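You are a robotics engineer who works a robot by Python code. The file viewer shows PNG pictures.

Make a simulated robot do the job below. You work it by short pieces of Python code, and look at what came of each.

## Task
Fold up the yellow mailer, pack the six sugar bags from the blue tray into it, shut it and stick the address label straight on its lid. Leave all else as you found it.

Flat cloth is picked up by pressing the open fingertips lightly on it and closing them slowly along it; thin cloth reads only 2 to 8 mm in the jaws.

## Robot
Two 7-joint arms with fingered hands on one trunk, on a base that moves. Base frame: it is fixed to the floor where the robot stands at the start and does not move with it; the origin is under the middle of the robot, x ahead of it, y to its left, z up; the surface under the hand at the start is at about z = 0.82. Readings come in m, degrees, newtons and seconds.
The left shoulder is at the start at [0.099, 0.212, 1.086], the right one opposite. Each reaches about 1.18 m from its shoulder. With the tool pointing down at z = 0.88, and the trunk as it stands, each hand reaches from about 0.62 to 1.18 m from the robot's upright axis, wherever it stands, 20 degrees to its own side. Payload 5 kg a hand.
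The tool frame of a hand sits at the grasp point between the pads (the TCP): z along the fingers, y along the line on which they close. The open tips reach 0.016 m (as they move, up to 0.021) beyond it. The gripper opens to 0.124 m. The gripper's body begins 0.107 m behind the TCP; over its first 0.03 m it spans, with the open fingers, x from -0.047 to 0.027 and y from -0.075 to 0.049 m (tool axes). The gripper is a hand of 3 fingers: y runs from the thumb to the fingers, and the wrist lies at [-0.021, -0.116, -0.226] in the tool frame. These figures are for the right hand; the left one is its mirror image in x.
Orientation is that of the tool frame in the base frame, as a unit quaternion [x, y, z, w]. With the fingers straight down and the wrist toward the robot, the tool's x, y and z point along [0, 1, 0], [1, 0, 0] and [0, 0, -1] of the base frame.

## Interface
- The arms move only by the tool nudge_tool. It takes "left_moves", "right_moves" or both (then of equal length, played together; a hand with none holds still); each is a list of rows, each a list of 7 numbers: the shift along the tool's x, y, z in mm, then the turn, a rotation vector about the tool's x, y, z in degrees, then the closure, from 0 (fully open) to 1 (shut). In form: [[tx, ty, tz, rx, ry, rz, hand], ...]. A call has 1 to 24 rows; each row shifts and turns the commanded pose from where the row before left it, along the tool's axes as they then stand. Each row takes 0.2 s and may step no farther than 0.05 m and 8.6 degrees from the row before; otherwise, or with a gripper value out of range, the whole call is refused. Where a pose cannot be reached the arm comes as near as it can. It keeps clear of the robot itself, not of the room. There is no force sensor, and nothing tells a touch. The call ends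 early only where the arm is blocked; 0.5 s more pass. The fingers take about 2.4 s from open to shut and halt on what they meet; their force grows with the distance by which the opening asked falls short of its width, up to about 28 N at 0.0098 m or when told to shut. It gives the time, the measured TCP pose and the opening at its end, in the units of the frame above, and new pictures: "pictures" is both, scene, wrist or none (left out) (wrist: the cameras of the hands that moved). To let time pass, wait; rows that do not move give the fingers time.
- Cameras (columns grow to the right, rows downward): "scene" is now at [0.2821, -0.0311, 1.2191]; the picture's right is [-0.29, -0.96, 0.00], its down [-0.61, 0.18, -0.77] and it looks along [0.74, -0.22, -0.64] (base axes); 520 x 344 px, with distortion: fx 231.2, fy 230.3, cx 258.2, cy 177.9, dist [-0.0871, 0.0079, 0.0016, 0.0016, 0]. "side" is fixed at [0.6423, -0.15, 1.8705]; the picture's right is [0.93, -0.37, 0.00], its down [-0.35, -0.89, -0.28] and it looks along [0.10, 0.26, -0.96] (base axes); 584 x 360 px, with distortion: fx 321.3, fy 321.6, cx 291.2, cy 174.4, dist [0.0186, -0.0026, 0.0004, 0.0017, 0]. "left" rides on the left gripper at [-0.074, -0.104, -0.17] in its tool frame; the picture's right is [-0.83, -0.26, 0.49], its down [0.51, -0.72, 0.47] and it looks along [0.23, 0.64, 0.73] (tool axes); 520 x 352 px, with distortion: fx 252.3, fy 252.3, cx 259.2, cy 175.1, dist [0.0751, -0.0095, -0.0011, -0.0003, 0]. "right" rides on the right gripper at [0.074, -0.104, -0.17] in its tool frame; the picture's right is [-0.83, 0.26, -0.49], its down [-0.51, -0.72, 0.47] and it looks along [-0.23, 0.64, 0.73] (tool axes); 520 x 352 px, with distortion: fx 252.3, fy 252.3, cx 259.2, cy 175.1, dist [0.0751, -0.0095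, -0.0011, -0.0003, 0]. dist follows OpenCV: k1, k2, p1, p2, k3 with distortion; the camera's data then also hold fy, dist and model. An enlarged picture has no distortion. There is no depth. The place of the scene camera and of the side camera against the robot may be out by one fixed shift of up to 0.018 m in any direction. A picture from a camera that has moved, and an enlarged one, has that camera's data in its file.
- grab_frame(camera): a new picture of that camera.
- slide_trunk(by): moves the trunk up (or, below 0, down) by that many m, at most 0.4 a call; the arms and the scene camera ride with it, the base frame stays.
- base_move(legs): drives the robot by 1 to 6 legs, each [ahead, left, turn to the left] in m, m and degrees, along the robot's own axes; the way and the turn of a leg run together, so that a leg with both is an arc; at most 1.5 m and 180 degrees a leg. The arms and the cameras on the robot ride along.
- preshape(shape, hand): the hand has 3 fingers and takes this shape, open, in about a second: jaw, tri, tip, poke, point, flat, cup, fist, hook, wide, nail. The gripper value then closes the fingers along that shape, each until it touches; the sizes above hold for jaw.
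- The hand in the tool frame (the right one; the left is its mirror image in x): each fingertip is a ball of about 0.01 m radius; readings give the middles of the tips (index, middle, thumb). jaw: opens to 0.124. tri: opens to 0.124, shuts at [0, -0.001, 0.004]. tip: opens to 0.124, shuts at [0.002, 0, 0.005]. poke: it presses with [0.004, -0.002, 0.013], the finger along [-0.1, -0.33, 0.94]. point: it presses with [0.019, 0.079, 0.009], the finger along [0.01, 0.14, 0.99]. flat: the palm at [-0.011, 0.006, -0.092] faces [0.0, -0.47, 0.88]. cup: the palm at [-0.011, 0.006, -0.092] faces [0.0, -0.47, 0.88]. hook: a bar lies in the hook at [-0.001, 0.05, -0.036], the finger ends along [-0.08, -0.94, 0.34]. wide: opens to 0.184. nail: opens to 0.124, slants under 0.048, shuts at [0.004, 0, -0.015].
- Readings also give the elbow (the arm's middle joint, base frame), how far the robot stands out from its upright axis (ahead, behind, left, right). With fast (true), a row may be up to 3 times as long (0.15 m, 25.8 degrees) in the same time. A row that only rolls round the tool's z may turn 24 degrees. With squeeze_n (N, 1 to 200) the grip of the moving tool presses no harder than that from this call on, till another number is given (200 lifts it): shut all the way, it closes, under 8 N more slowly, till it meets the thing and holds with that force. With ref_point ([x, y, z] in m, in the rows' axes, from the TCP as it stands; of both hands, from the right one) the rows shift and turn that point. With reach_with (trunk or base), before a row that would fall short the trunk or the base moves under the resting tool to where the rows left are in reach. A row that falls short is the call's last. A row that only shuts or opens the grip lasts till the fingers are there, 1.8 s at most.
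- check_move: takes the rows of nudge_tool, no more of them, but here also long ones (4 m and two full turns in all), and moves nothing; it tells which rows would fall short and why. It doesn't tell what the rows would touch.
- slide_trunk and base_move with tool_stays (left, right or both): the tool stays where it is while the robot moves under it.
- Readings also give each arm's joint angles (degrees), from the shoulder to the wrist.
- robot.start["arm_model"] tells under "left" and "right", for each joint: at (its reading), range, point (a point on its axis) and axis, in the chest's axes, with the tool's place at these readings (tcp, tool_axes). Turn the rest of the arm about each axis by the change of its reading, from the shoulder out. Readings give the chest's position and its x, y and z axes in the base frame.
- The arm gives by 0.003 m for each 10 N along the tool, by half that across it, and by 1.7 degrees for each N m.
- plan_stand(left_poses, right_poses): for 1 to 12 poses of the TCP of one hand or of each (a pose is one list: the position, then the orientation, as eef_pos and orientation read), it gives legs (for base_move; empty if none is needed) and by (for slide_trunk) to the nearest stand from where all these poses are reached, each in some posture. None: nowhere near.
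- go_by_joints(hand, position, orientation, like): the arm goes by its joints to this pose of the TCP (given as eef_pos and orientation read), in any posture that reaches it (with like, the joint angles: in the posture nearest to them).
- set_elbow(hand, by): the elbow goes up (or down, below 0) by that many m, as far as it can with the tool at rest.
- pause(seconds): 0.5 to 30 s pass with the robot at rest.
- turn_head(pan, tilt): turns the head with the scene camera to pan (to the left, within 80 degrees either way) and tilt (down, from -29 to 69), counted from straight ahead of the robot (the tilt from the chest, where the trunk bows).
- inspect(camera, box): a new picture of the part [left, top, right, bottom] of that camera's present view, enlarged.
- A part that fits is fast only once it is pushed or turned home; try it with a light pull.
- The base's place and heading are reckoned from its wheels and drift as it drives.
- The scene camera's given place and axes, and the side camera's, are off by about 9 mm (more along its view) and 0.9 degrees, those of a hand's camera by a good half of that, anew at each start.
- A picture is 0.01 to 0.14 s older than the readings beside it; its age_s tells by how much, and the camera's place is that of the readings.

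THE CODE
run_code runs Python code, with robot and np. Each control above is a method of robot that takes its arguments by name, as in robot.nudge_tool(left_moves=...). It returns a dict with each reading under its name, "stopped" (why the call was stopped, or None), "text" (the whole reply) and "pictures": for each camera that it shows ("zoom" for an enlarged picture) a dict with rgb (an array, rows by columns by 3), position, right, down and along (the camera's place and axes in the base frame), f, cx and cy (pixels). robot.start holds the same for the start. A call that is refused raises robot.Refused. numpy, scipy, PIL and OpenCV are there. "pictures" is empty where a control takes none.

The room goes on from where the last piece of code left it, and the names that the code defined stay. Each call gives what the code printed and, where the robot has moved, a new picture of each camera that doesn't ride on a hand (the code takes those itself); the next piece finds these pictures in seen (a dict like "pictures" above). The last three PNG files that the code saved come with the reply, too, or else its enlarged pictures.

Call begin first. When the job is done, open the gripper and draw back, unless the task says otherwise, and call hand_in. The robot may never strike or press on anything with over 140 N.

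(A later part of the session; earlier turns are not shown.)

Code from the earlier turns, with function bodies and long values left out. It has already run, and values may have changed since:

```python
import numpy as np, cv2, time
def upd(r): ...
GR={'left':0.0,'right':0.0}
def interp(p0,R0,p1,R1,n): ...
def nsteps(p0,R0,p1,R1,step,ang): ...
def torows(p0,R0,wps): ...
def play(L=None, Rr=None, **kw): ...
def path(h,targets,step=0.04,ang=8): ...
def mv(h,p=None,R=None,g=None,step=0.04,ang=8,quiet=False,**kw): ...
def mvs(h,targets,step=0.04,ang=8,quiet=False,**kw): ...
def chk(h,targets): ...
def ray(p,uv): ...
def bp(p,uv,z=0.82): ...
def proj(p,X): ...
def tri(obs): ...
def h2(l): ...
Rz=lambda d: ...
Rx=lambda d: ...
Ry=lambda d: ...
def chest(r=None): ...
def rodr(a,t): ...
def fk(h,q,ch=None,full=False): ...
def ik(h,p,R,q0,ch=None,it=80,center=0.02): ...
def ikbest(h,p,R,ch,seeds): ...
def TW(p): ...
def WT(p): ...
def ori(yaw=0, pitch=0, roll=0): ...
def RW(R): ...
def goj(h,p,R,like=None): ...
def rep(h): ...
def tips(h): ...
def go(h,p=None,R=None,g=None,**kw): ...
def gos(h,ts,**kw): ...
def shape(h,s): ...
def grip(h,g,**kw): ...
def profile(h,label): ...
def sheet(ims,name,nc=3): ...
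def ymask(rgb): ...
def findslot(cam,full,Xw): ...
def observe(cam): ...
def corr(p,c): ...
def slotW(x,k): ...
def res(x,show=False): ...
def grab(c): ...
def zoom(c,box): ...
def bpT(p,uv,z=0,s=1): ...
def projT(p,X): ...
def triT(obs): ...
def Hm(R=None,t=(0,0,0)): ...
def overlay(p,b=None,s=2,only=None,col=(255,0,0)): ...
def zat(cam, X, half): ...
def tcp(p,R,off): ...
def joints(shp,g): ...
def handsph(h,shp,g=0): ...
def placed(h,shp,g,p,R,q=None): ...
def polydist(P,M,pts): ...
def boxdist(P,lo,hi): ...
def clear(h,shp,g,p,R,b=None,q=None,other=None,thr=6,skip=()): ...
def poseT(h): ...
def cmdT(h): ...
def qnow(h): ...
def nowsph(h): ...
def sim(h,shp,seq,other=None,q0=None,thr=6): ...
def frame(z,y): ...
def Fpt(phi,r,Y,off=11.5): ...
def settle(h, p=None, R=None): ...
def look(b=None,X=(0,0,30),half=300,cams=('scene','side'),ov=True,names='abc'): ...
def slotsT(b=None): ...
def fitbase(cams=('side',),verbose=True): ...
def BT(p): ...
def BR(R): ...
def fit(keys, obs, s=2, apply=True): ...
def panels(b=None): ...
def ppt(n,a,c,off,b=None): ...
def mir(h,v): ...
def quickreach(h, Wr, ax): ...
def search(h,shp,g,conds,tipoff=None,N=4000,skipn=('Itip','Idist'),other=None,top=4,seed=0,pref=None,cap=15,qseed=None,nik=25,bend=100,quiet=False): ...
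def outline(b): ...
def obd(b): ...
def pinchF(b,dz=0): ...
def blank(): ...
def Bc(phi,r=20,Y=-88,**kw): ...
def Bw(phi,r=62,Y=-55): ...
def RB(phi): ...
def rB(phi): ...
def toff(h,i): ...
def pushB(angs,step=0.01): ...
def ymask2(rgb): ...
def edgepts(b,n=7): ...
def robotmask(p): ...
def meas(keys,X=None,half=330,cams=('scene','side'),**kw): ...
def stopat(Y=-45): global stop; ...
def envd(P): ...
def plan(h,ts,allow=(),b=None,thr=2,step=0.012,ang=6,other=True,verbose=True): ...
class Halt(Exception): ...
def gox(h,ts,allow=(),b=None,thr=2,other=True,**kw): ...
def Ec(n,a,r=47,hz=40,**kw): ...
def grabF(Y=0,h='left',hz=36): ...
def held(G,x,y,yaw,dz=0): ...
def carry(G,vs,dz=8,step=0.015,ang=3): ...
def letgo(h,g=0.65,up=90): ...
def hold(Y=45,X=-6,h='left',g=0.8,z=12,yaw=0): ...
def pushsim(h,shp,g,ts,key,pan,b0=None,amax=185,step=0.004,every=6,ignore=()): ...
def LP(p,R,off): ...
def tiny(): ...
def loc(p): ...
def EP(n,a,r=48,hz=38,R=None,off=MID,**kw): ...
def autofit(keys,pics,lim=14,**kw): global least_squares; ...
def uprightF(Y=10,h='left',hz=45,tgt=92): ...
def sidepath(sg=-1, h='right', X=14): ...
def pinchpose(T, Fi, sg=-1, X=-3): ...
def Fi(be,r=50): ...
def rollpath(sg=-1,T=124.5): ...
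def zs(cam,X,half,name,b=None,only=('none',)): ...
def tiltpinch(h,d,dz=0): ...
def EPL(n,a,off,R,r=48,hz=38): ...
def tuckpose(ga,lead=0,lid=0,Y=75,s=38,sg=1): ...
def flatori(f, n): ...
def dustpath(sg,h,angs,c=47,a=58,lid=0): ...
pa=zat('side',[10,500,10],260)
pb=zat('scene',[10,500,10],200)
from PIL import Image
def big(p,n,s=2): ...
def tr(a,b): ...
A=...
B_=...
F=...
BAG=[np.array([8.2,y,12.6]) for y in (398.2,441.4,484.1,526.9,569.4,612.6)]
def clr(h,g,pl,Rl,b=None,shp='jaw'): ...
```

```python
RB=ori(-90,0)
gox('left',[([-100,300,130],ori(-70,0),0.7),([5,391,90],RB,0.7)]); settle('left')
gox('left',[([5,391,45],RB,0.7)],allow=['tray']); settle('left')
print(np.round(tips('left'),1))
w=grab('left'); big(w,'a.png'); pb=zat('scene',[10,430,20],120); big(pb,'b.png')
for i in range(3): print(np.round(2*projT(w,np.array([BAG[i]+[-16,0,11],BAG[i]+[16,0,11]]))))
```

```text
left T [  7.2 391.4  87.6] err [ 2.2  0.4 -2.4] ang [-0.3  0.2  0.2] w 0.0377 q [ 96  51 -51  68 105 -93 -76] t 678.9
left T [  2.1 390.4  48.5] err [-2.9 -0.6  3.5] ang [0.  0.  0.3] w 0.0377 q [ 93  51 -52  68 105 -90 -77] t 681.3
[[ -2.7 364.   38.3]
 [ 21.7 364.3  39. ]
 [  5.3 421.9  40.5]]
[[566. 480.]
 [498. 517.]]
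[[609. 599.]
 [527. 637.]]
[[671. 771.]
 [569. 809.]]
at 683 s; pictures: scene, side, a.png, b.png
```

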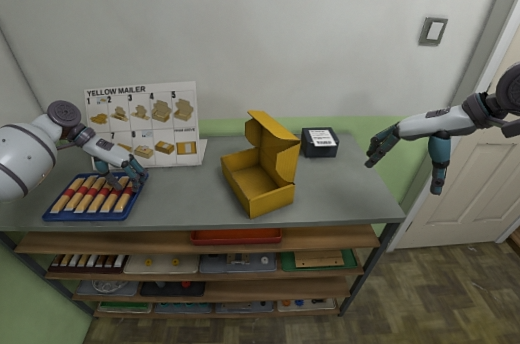

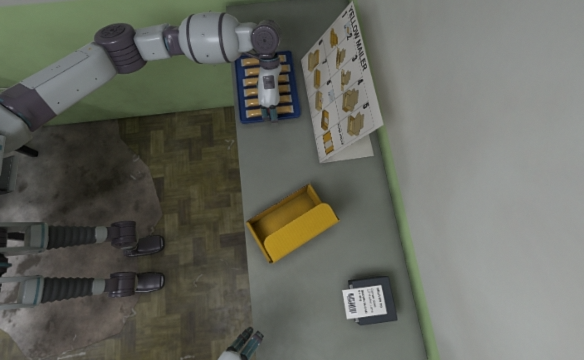

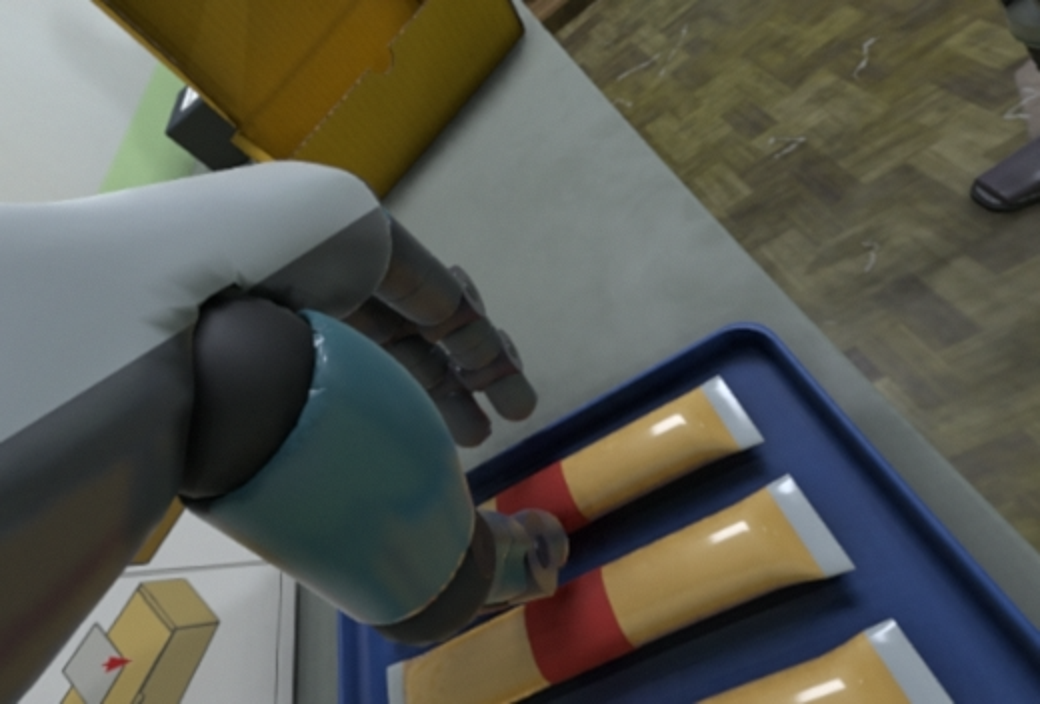

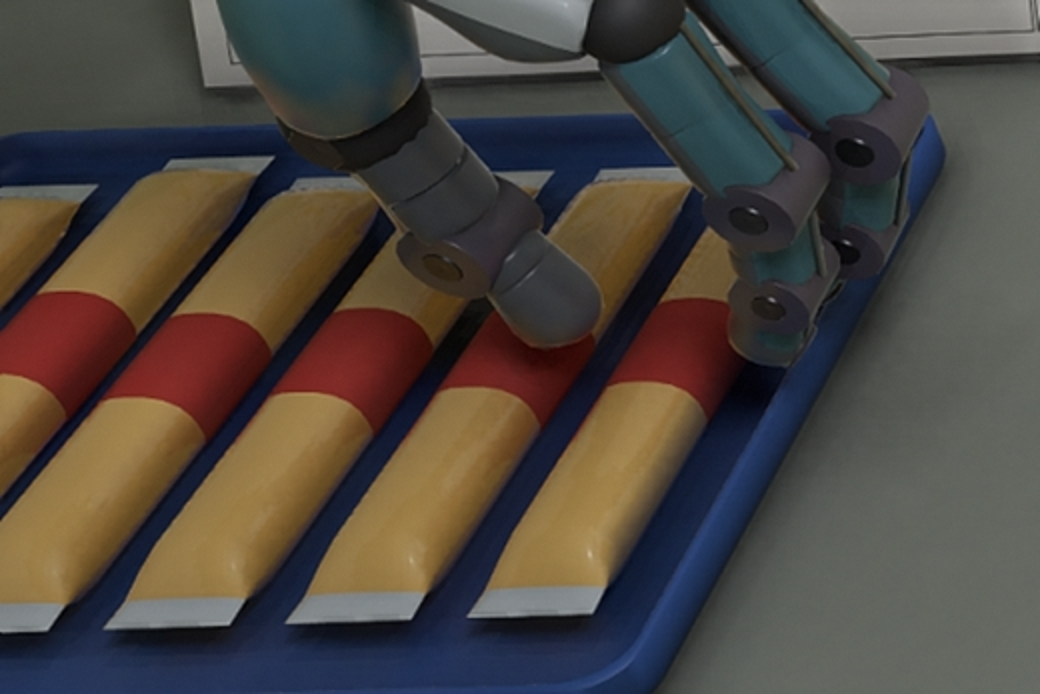

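```python
rep('left'); print(np.round(cmdT('left')[0],1))
for z in (40,37,34,32):
    go('left',[6,390,z],RB,step=0.005); print('   ',np.round(tips('left'),1).tolist())
```

```text
left T [  5.1 392.6  43.5] err [ 0.1  1.6 -1.5] ang [-0.   0.1 -0.1] w 0.0377 q [ 94  51 -52  67 105 -90 -78] t 682.6
[  5. 391.  45.]
left T [  4.5 390.8  37.6] err [-1.5  0.8 -2.4] ang [-0.   0.1 -0.1] w 0.0377 q [ 93  51 -52  67 104 -90 -79] t 686.0
    [[-3.4, 362.1, 32.4], [21.0, 362.5, 33.1], [4.6, 420.1, 34.6]]
left T [  4.9 390.4  35.7] err [-1.1  0.4 -1.3] ang [-0.   0.1 -0.1] w 0.0377 q [ 93  51 -52  67 104 -89 -79] t 686.6
    [[-3.0, 361.7, 30.5], [21.4, 362.1, 31.2], [5.1, 419.7, 32.7]]
left T [  6.8 391.3  33. ] err [ 0.8  1.3 -1. ] ang [-0.   0.1 -0.1] w 0.0377 q [ 93  50 -52  67 104 -89 -79] t 687.8
    [[-1.1, 362.6, 27.8], [23.3, 363.0, 28.5], [7.0, 420.6, 30.0]]
left T [  5.1 391.4  29.8] err [-0.9  1.4 -2.2] ang [-0.   0.1 -0.1] w 0.0377 q [ 92  50 -52  67 104 -89 -79] t 688.2
    [[-2.7, 362.7, 24.6], [21.7, 363.1, 25.3], [5.3, 420.7, 26.8]]
at 688 s; pictures: scene, side
```

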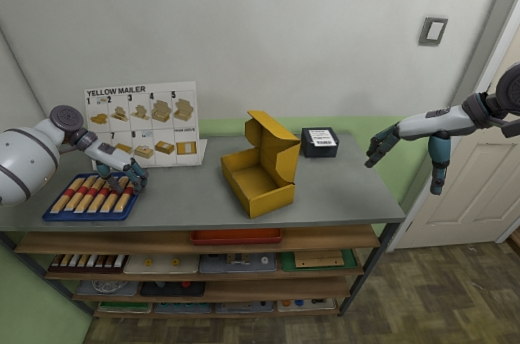

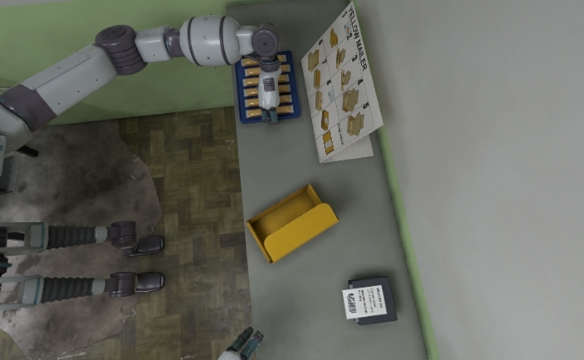

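```python
go('left',[6,390,33],ori(-90,4),step=0.005); print('   ',np.round(tips('left'),1).tolist())
go('left',[6,401,33],ori(-90,4),step=0.004); print('   ',np.round(tips('left'),1).tolist())
def tv():
    w=zoom('left',[130,140,430,343]); big(w,'a.png'); pb=zat('scene',[10,440,20],120); big(pb,'b.png')
tv()
```

```text
left T [  5.1 391.7  30.3] err [-0.9  1.7 -2.7] ang [-0.  -0.2 -0.3] w 0.0377 q [ 92  50 -51  65 107 -90 -81] t 690.9
    [[-2.9, 362.7, 27.1], [21.5, 363.1, 27.8], [5.3, 420.7, 25.3]]
left T [  4.8 402.5  30.5] err [-1.2  1.5 -2.5] ang [-0.  -0.2 -0.1] w 0.0375 q [ 92  50 -50  64 107 -90 -82] t 691.9
    [[-3.0, 373.5, 27.3], [21.4, 373.9, 28.0], [5.0, 431.5, 25.5]]
at 692 s; pictures: scene, side, a.png, b.png
```

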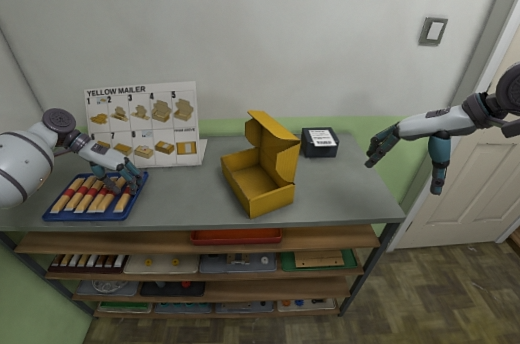

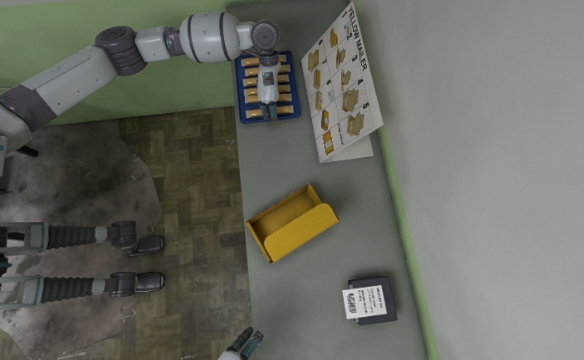

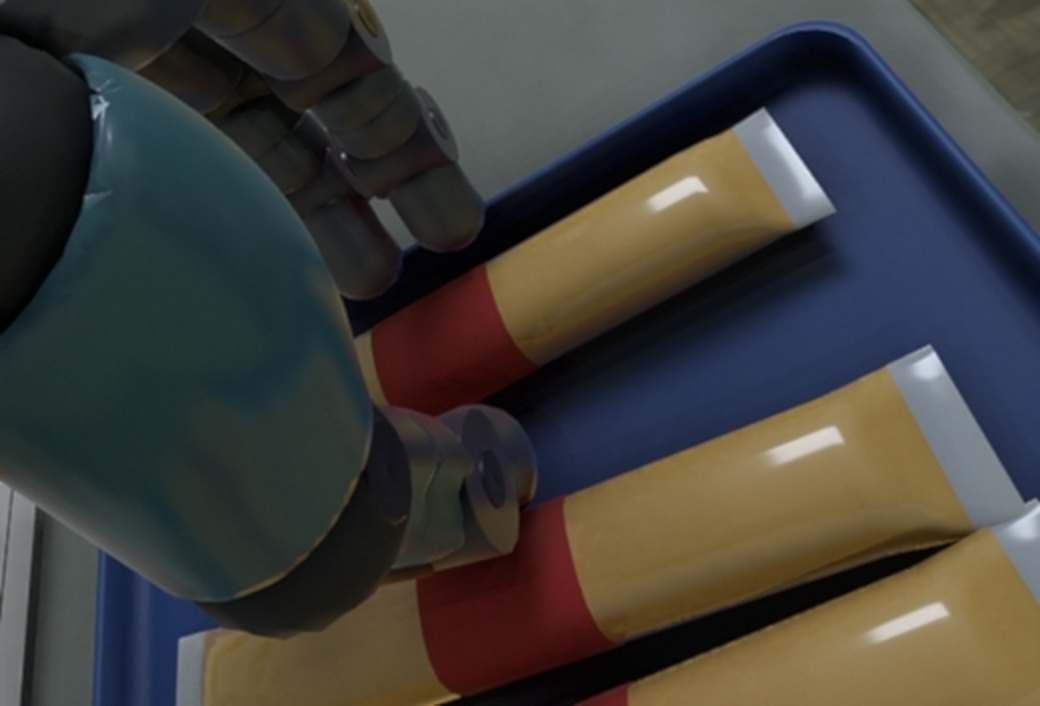

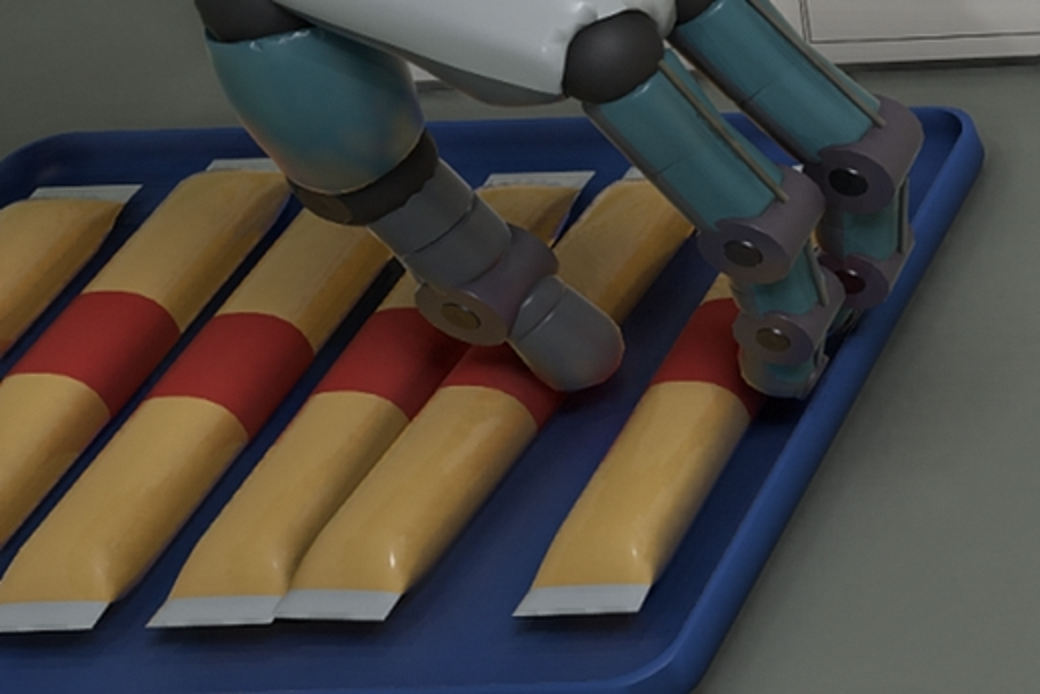

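```python
gos('left',[([9,399,33],ori(-90,4)),([9,405,32],ori(-90,1)),([9,414,30],ori(-90,0))],step=0.004); print('   ',np.round(tips('left'),1).tolist())
gos('left',[([8,409,30],RB),([8,409,24],RB)],step=0.004); print('   ',np.round(tips('left'),1).tolist())
tv()
```

```text
left T [  8.  416.1  28.2] err [-1.   2.1 -1.8] ang [ 0.1  0.  -0.1] w 0.0375 q [ 93  51 -53  64 105 -90 -82] t 695.8
    [[0.1, 387.4, 22.9], [24.5, 387.7, 23.6], [8.2, 445.4, 25.3]]
left T [  7.6 411.4  23.1] err [-0.4  2.4 -0.9] ang [ 0.   0.  -0.1] w 0.0375 q [ 93  51 -53  64 104 -90 -82] t 696.9
    [[-0.3, 382.7, 17.9], [24.1, 383.1, 18.6], [7.8, 440.7, 20.1]]
at 697 s; pictures: scene, side, a.png, b.png
```

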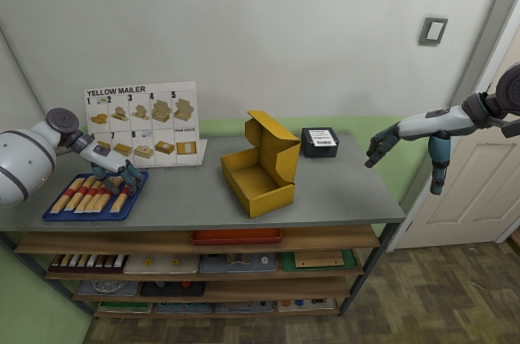

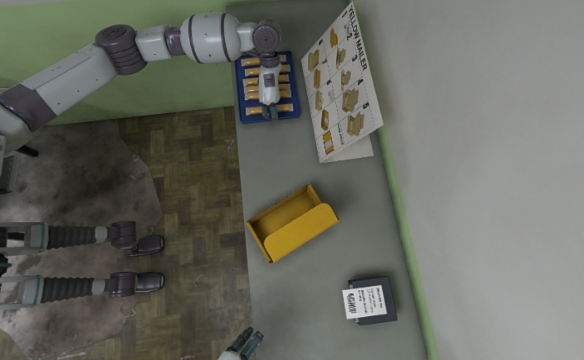

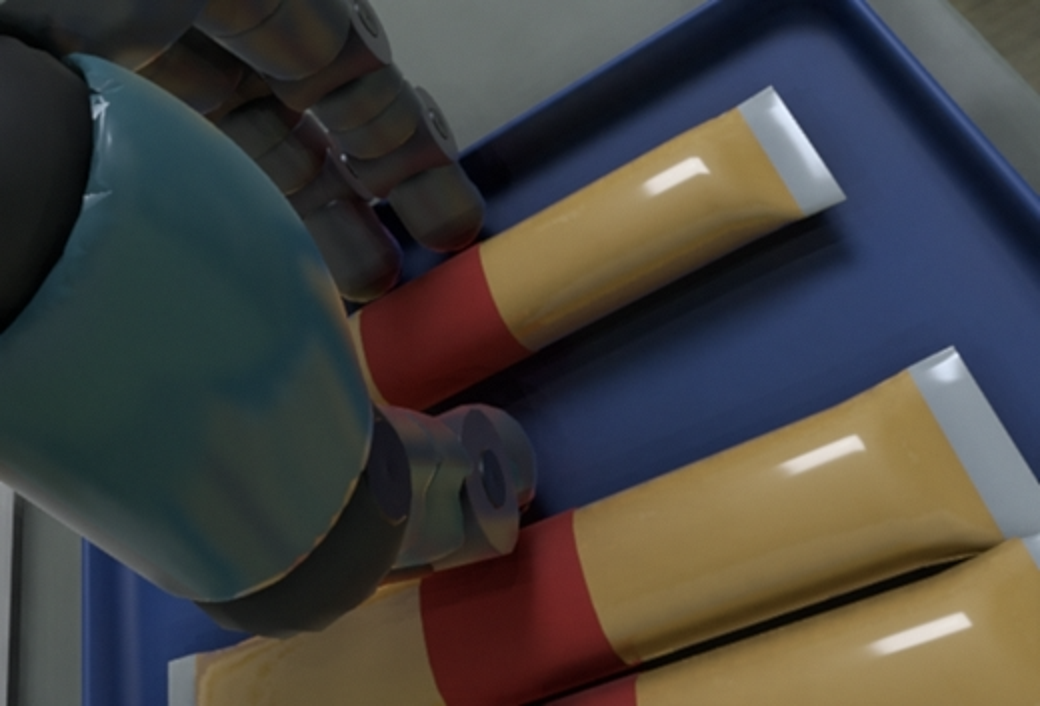

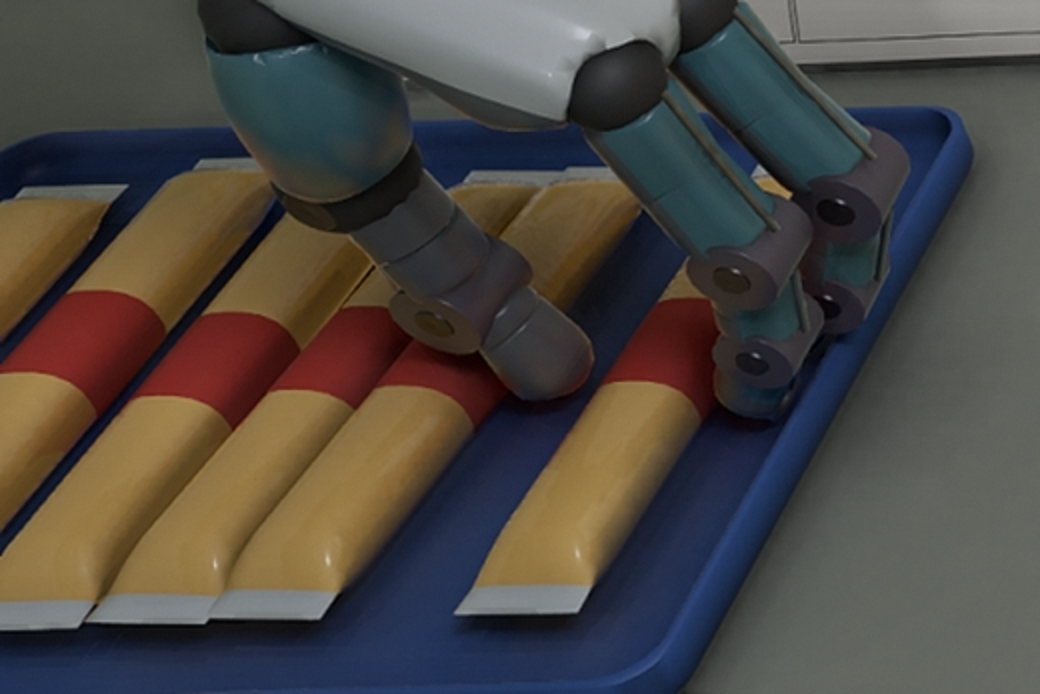

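```python
go('left',[7,409,20],RB,step=0.003); print('   ',np.round(tips('left'),1).tolist())
grip('left',1,squeeze_n=10); rep('left'); print('   ',np.round(tips('left'),1).tolist())
go('left',[7,409,45],RB,step=0.008); go('left',[7,400,100],RB,step=0.02)
tv(); 
pb=zat('scene',[10,400,80],150); big(pb,'b.png')
```

```text
left T [  7.4 411.3  22.7] err [0.4 2.3 2.7] ang [-0.3 -0.3 -0.1] w 0.038 q [ 93  51 -53  64 105 -90 -82] t 700.2
    [[-0.4, 382.6, 17.6], [24.0, 382.9, 18.4], [7.6, 440.6, 19.5]]
left T [  7.  410.1  19.2] err [ 0.   1.1 -0.8] ang [-0.1 -0.  -0.3] w 0.0242 q [ 93  50 -53  64 105 -90 -82] t 701.4
    [[-1.0, 390.8, 14.0], [23.2, 391.0, 13.5], [7.3, 436.3, 16.0]]
left T [  6.7 410.7  43.8] err [-0.3  1.7 -1.2] ang [ 0.1  0.  -0.1] w 0.021 q [ 94  51 -52  65 104 -91 -80] t 702.8
left T [  6.  402.2  98. ] err [-1.   2.2 -2. ] ang [ 0.1  0.  -0.3] w 0.021 q [ 98  52 -52  67 106 -94 -76] t 703.9
at 705 s; pictures: scene, side, a.png, b.png
```

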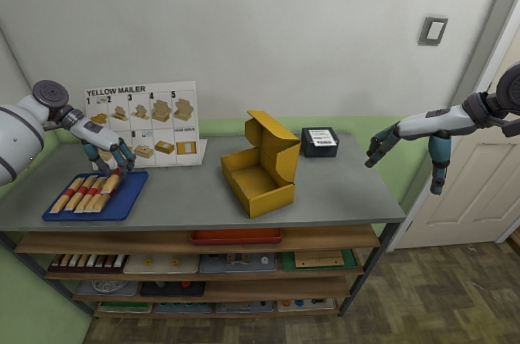

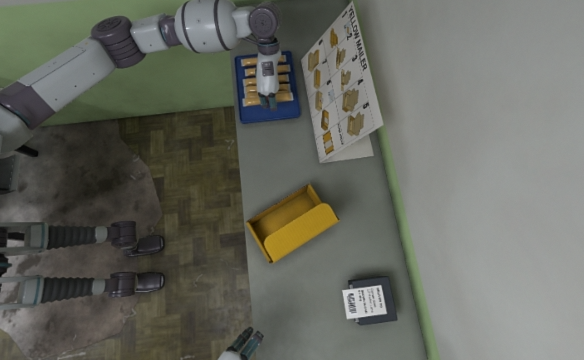

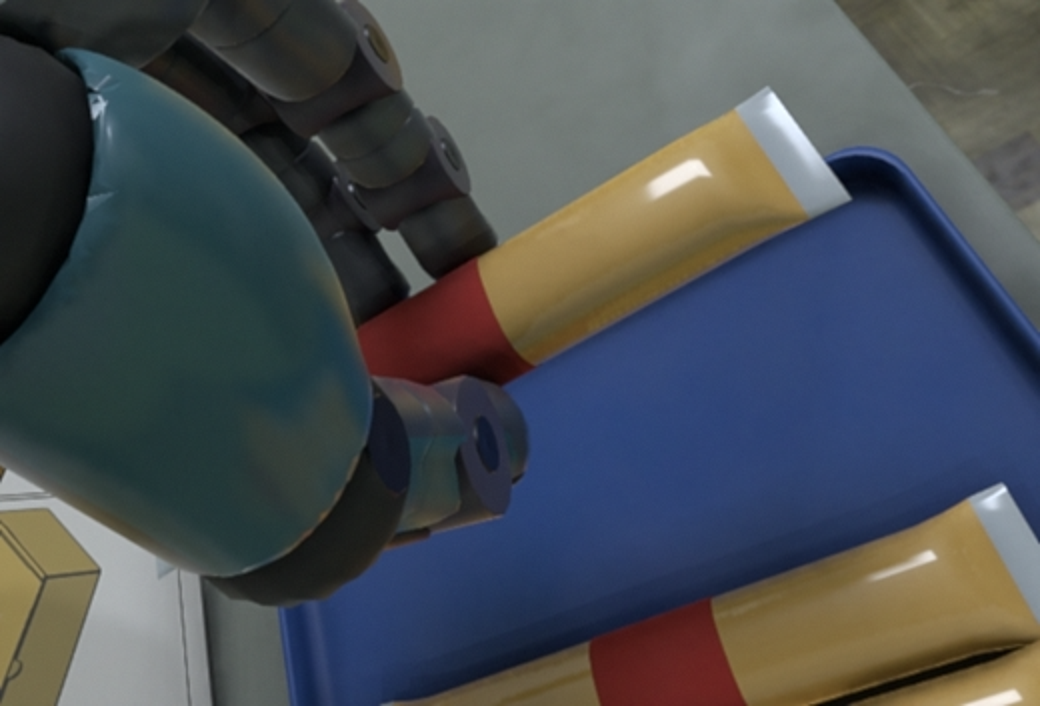

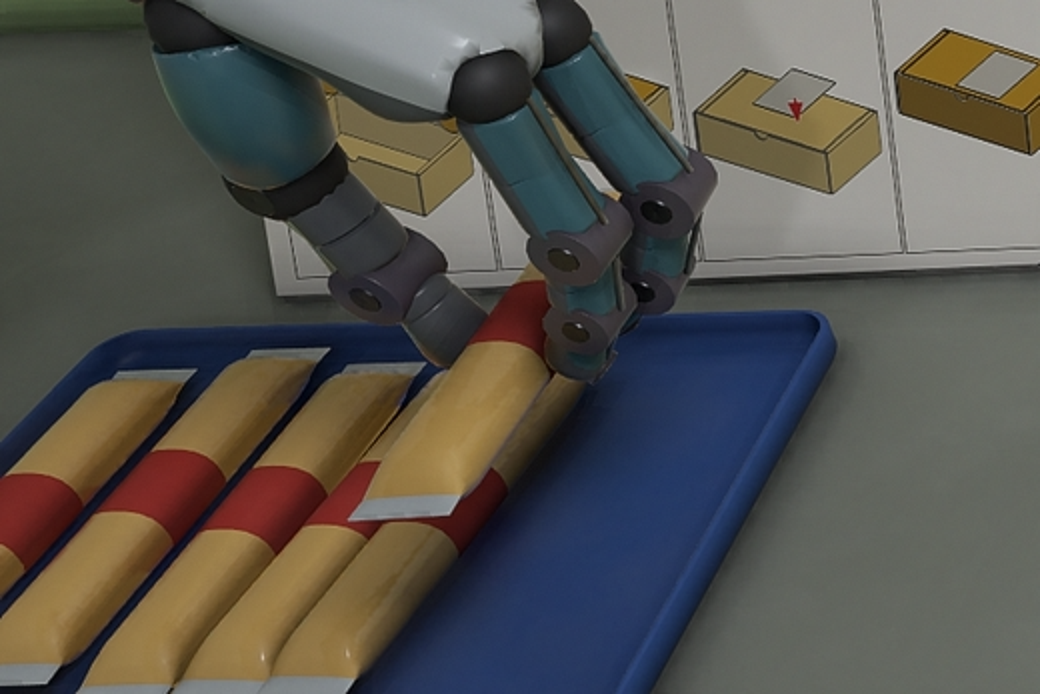

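```python
def minclr(g,pl,Rl,h='left',shp='jaw',skip=('base',)): return [c for c in clr(h,g,pl,Rl,shp=shp) if c[0] not in skip][0]
for g in (0.72,1.0):
  for pitch in (0,10,15,20,25,30):
    for z in (20,41):
        ok=[X for X in range(-50,55,2) if minclr(g,[X,0,z],ori(0,pitch))[1][0]>2]
        if not ok: print(g,pitch,z,'none'); continue
        N,P,Rr=placed('left','jaw',g,np.array([ok[-1],0,z]),ori(0,pitch)); zc=z-8
        reach=max(p[0]+np.sqrt(max(0,(r+9)**2-(p[2]-zc)**2))+6 for p,r in zip(P,Rr) if abs(p[2]-zc)<r+9)
        print(g,pitch,z,ok[0],ok[-1],'pushes bag to %.0f'%reach,'low %.1f'%(P[:,2]-Rr).min(),minclr(g,[ok[0]-2,0,z],ori(0,pitch)))
```

```text
0.72 0 20 -14 -6 pushes bag to 50 low 5.0 ('F', (1.1, 'Tprox'))
0.72 0 41 -14 -6 pushes bag to 50 low 26.0 ('F', (1.2, 'Tprox'))
0.72 10 20 -2 2 pushes bag to 52 low 2.0 ('F', (1.3, 'Tmeta'))
0.72 10 41 -8 4 pushes bag to 54 low 23.0 ('F', (2.0, 'Tprox'))
0.72 15 20 4 6 pushes bag to 55 low -0.2 ('F', (1.8, 'Tmeta'))
0.72 15 41 -4 8 pushes bag to 57 low 20.8 ('F', (2.0, 'Tprox'))
0.72 20 20 10 12 pushes bag to 59 low -2.4 ('F', (1.6, 'Tmeta'))
0.72 20 41 0 14 pushes bag to 61 low 18.6 ('F', (1.0, 'Tmeta'))
0.72 25 20 16 18 pushes bag to 62 low -4.5 ('F', (0.6, 'Tmeta'))
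0.72 25 41 8 20 pushes bag to 64 low 16.5 ('F', (1.4, 'Tmeta'))
0.72 30 20 24 24 pushes bag to 64 low -6.5 ('F', (0.5, 'Tmeta'))
0.72 30 41 14 24 pushes bag to 64 low 14.5 ('F', (1.5, 'Tmeta'))
1.0 0 20 -18 10 pushes bag to 44 low 5.0 ('F', (1.4, 'Tmeta'))
1.0 0 41 -26 10 pushes bag to 44 low 26.0 ('F', (1.0, 'Tprox'))
1.0 10 20 -6 16 pushes bag to 48 low 4.5 ('F', (1.6, 'Tmeta'))
1.0 10 41 -18 16 pushes bag to 48 low 25.5 ('F', (1.0, 'Tprox'))
1.0 15 20 0 20 pushes bag to 52 low 3.8 ('F', (1.6, 'Tmeta'))
1.0 15 41 -14 22 pushes bag to 54 low 24.8 ('F', (0.4, 'Tprox'))
1.0 20 20 6 24 pushes bag to 56 low 3.2 ('F', (1.0, 'Tmeta'))
1.0 20 41 -4 26 pushes bag to 58 low 24.2 ('F', (1.7, 'Tmeta'))
1.0 25 20 14 28 pushes bag to 60 low 2.6 ('F', (1.5, 'Tmeta'))
1.0 25 41 4 30 pushes bag to 62 low 23.6 ('F', (2.0, 'Tmeta'))
1.0 30 20 22 32 pushes bag to 64 low 2.0 ('F', (0.9, 'Tmeta'))
1.0 30 41 10 34 pushes bag to 66 low 23.0 ('F', (1.8, 'Tmeta'))
at 705 s; pictures: none, as the robot has not moved
```

```python
for pitch in (-10,-15,-20,-25):
    for z in (20,41):
        ok=[X for X in range(-60,55,2) if minclr(1,[X,0,z],ori(0,pitch))[1][0]>2]
        print(pitch,z,ok[:1],ok[-1:],minclr(1,[ok[-1]+2,0,z],ori(0,pitch)))
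def L(X,z,pitch=0,g=None,Y=0): return (BT([X,Y,z]),BR(ori(0,pitch)),g) if g is not None else (BT([X,Y,z]),BR(ori(0,pitch)))
def gchk(h,g,ts,**kw):
    # clearance check with the fingers at opening g (a held thing keeps them apart)
    g0=GR[h]; GR[h]=g
    try: return plan(h,ts,**kw)
    finally: GR[h]=g0
way=[([-10,270,135],ori(-75,0)),L(-75,130,5),L(-35,108,10),L(-10,80,15),L(6,50,17),L(8,25,17)]
print(gchk('left',0.83,way))
```

```text
-10 20 [-30] [-2] ('lid', (1.1, 'Iprox'))
-10 41 [-32] [0] ('lid', (1.1, 'Mprox'))
-15 20 [-34] [-10] ('lid', (1.1, 'Mprox'))
-15 41 [-34] [-8] ('lid', (1.1, 'Iprox'))
-20 20 [-36] [-18] ('lid', (1.4, 'Mprox'))
-20 41 [-36] [-16] ('lid', (1.4, 'Iprox'))
-25 20 [-40] [-24] ('lid', (0.3, 'Iprox'))
-25 41 [-40] [-22] ('lid', (0.3, 'Iprox'))
left plan: n=44 ok | near table-Ttip 6@43, base-Ttip 3@43
True
at 707 s; pictures: scene, side
```

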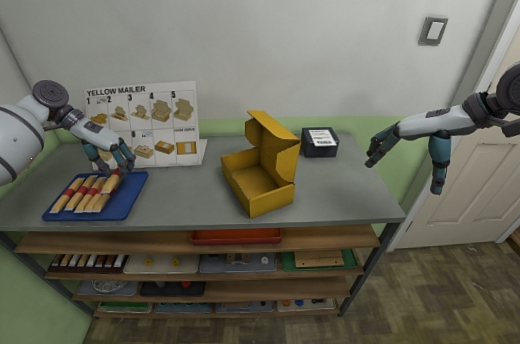

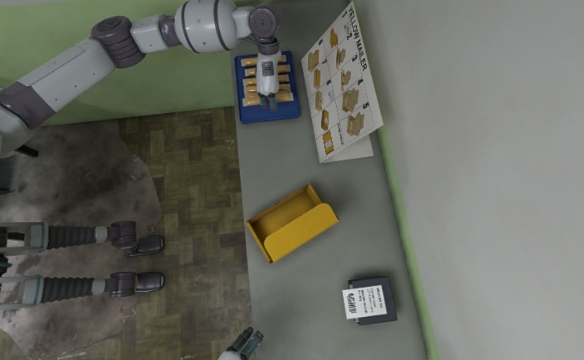

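```python
gos('left',way[:3],step=0.025); settle('left'); rep('left')
def bv(b=None):
    V=look(b,BT([0,0,60]),190,['scene','side']); return V
V=bv()
```

```text
left T [ 11.8  19.5 104.4] err [-1.4  1.6 -3.6] ang [ 0.3  0.1 -0.4] w 0.0211 q [ 94  37 -57  94  84 -62 -20] t 713.1
left T [ 13.1  18.7 108.2] err [-0.   0.8  0.2] ang [-0.2 -0.2  0.2] w 0.0211 q [ 94  37 -57  94  84 -61 -19] t 714.2
at 715 s; pictures: scene, side, a.png, b.png
```

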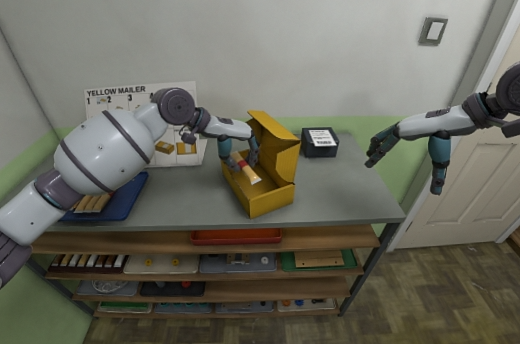

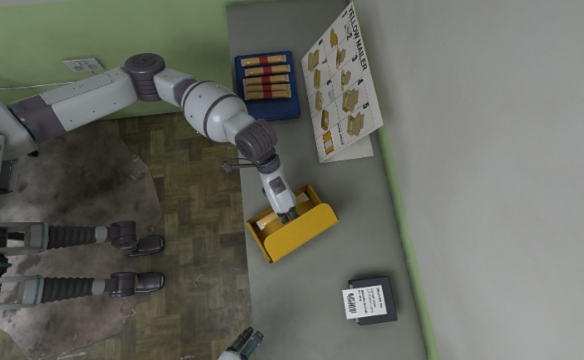

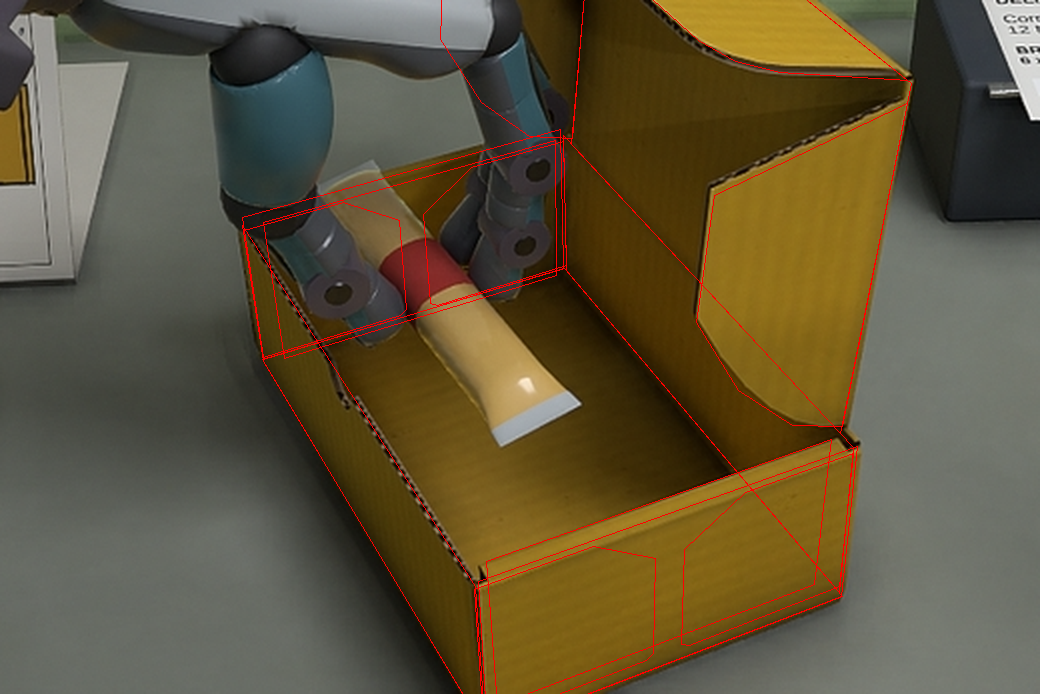

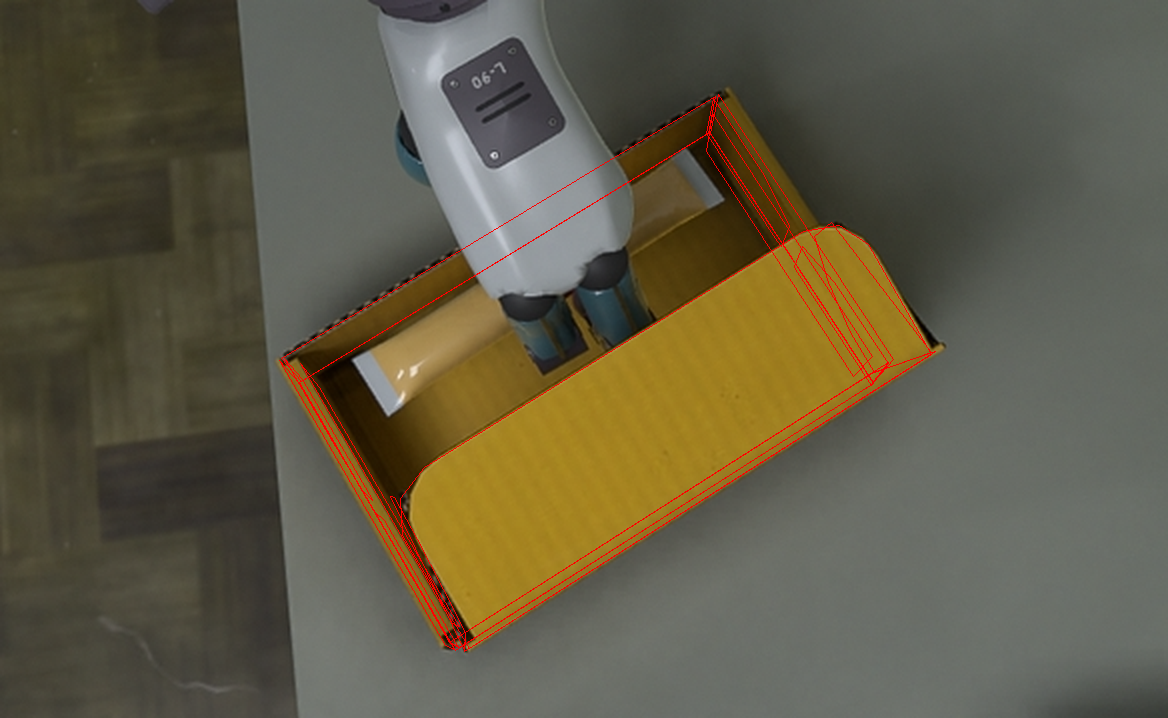

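```python
gos('left',way[3:5],step=0.02); gos('left',[L(6,27,17)],step=0.008); print(np.round(loc(poseT('left')[0]),1))
grip('left',0.72); rep('left')
gos('left',[L(4,52,17)],step=0.008)
V=bv()
```

```text
left T [ 30.3 -19.4  51.5] err [0.1 0.  1.5] ang [-0.2  0.2  0. ] w 0.0213 q [ 89  34 -57  90  84 -52 -25] t 718.1
left T [ 31.2 -19.5  28.5] err [ 0.9 -0.   1.5] ang [-0.1  0.3  0. ] w 0.0213 q [ 87  34 -57  90  83 -51 -26] t 719.1
[ 6.4  0.8 28.5]
left T [ 31.3 -19.1  28.8] err [1.  0.3 1.8] ang [-0.1  0.3  0. ] w 0.0333 q [ 87  34 -57  89  83 -51 -26] t 720.5
left T [ 28.6 -17.9  53.7] err [-0.8 -0.2  1.7] ang [-0.1  0.3  0.1] w 0.0333 q [ 89  34 -57  91  84 -52 -25] t 721.8
at 722 s; pictures: scene, side, a.png, b.png
```

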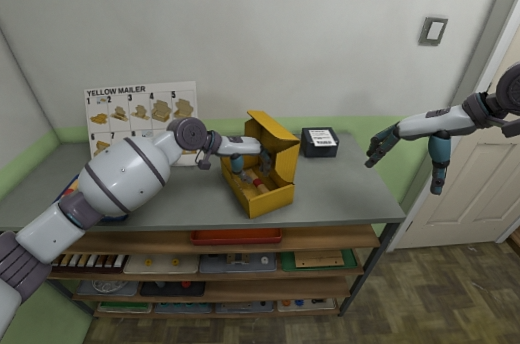

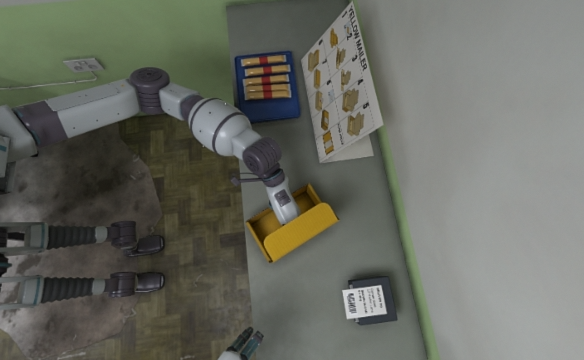

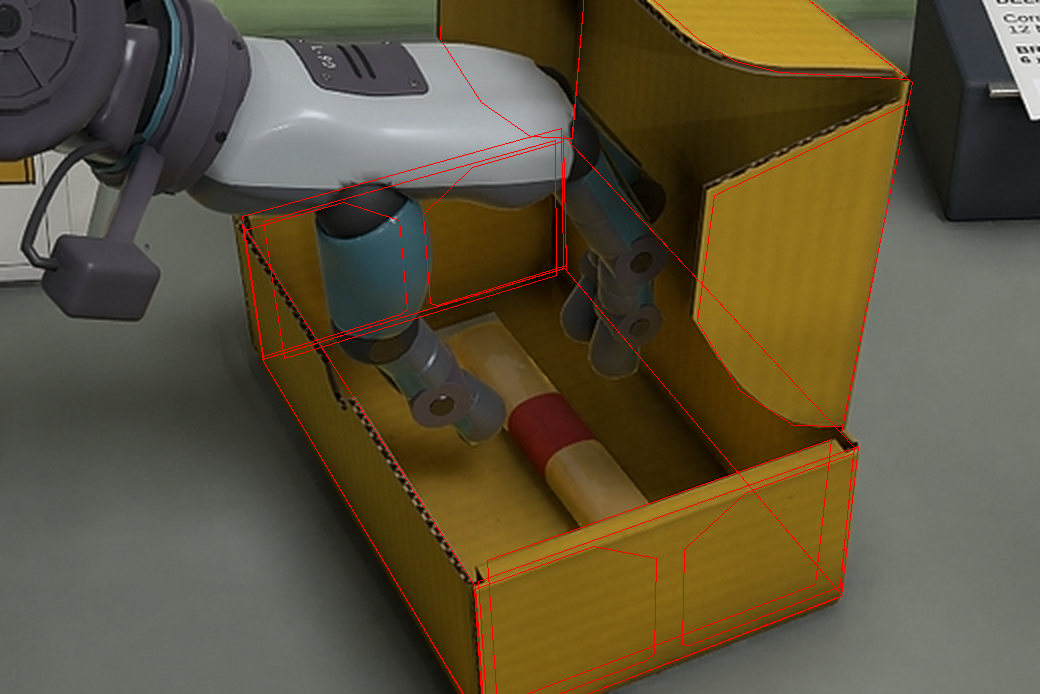

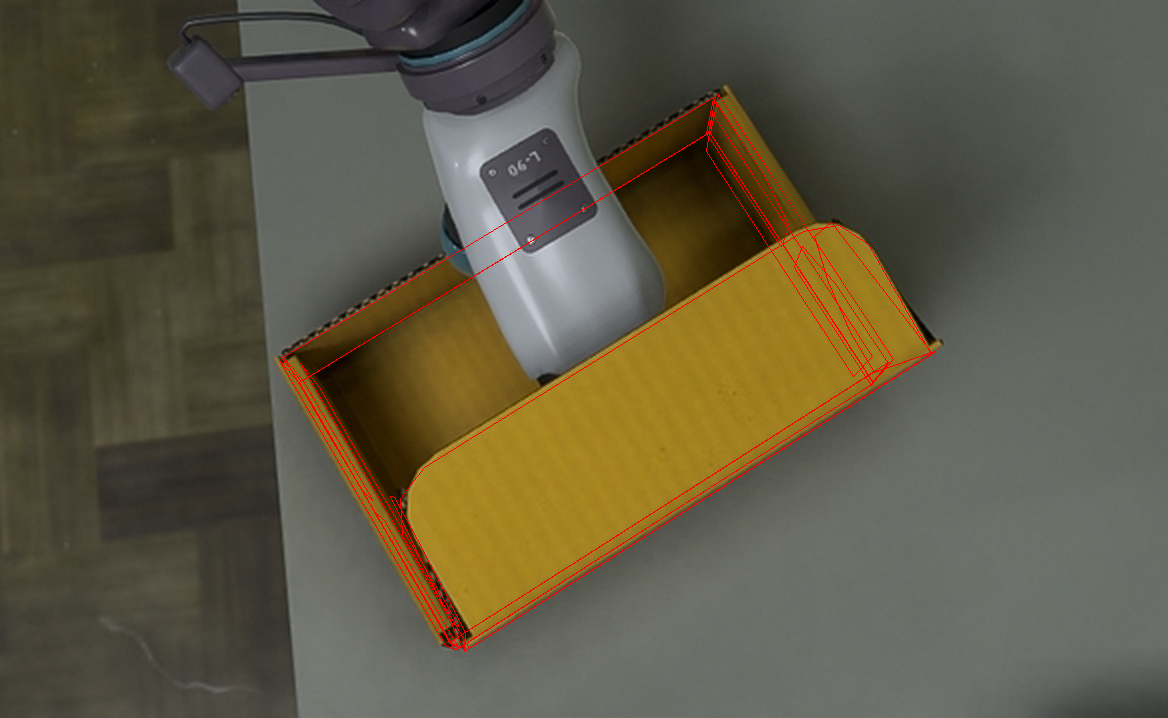

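```python
import cv2
def reds(p,z,s=1,minpx=60):
    im=p['rgb'].astype(float); m=((im[...,0]>1.9*im[...,1])&(im[...,0]>1.7*im[...,2])&(im[...,0]>35)).astype(np.uint8)
    m=cv2.morphologyEx(m,cv2.MORPH_OPEN,np.ones((3,3),np.uint8)); n,lab,st,ce=cv2.connectedComponentsWithStats(m)
    return [(bpT(p,ce[i],z),st[i,4]) for i in range(1,n) if st[i,4]>=minpx]
print(type(V))
V=meas(['x','y','yaw','lid'],BT([0,0,60]),190)
print([(np.round(loc(c)),n) for c,n in reds(V['scene'],21)])
tiny()
```

```text
<class 'dict'>
x=27.2(0.3) y=-13.2(0.2) yaw=-65.2(0.1) lid=-5.6(0.1) med res 0.51 n 292
[(array([ 7., -1., 21.]), np.int32(1019))]
at 725 s; pictures: a.png, b.png, t.png
```

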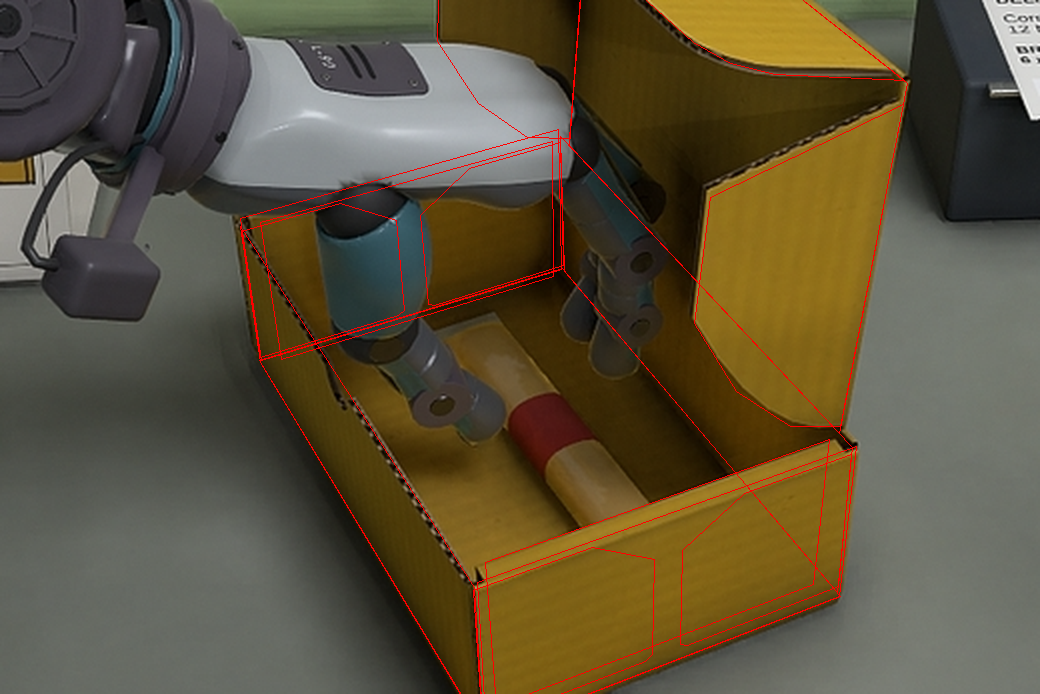

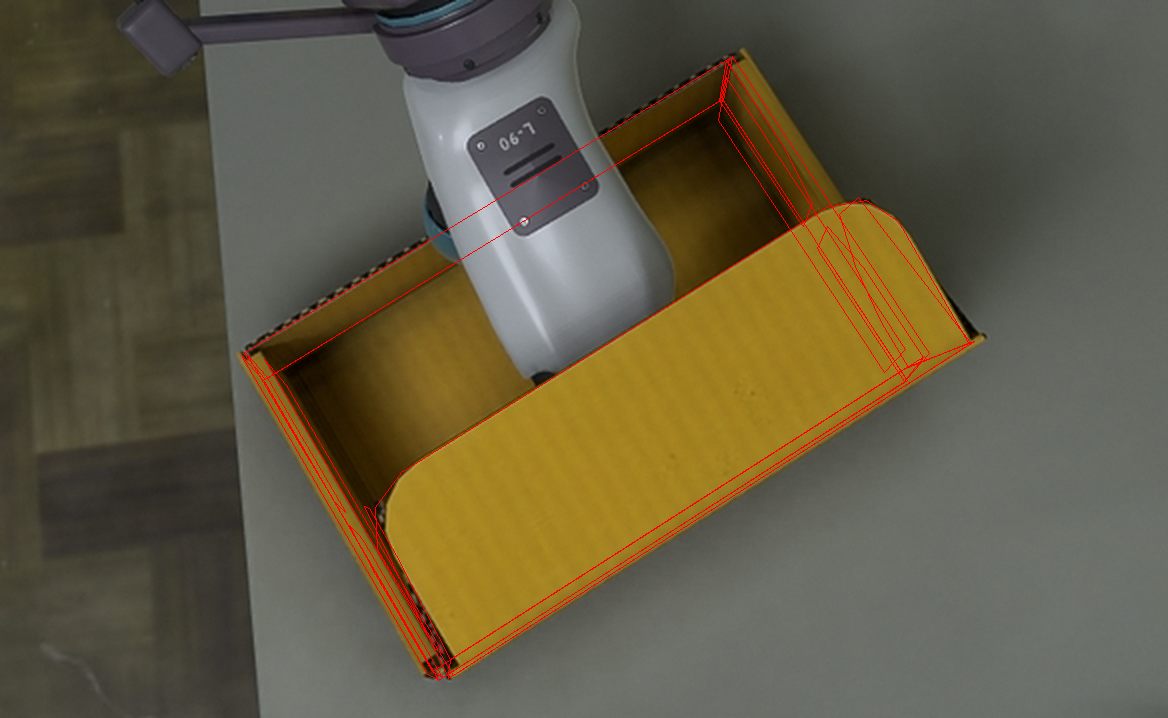

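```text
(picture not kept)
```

```python
def bagpush(X0,zc,ts,g=1):
    X=X0
    for a,b in zip(ts,ts[1:]):
        ang=None
        for t in np.linspace(0,1,20):
            x,z,p=np.array(a)+(np.array(b)-np.array(a))*t; N,P,Rr=placed('left','jaw',g,np.array([x,0,z]),ori(0,p))
            while True:
                dx=np.clip(P[:,0],X-4.5,X+4.5)-P[:,0]; dz=P[:,2]-zc; d=np.hypot(dx,dz)-Rr-10.5; j=d.argmin()
                if d[j]>-0.05: break
                X+=0.3; ang=(str(N[j]),round(np.degrees(np.arctan2(dx[j],dz[j]))))
        print(b,'bag',round(X),ang,minclr(g,[b[0],0,b[1]],ori(0,b[2])))
ts=[(0,52,10),(-27,48,-10),(-27,29,-10),(-10,27,0),(-12,23,0),(5,23,5),(16,23,13)]
bagpush(7,13.5,ts)
grip('left',1)
gox('left',[L(*t) for t in ts],step=0.008,ang=3,thr=1)
gox('left',[L(8,30,10),L(-5,60,10),L(-25,95,10)],step=0.02,thr=1)
V=bv(); print([(np.round(loc(c)),n) for c,n in reds(V['scene'],21)])
```

```text
(-27, 48, -10) bag 7 None ('F', (8.2, 'Tprox'))
(-27, 29, -10) bag 7 None ('F', (7.3, 'Tprox'))
(-10, 27, 0) bag 20 ('Itip', 65) ('F', (13.5, 'Tmeta'))
(-12, 23, 0) bag 21 ('Idist', 55) ('F', (9.9, 'Tmeta'))
(5, 23, 5) bag 38 ('Idist', 54) ('B', (10.3, 'Mprox'))
(16, 23, 13) bag 48 ('Itip', 72) ('B', (5.2, 'Mprox'))
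left T [ 32.8 -27.5  24.2] err [-1.1  0.2  1.2] ang [-0.2  0.   0.4] w 0.0 q [ 89  32 -59  88  80 -53 -23] t 734.2
left T [17.7  9.1 94.2] err [ 1.  -0.4 -0.8] ang [-0.4  0.   0.4] w 0.0 q [ 94  36 -58  93  83 -60 -19] t 736.1
[(array([37., -2., 21.]), np.int32(960))]
at 737 s; pictures: scene, side, a.png, b.png
```

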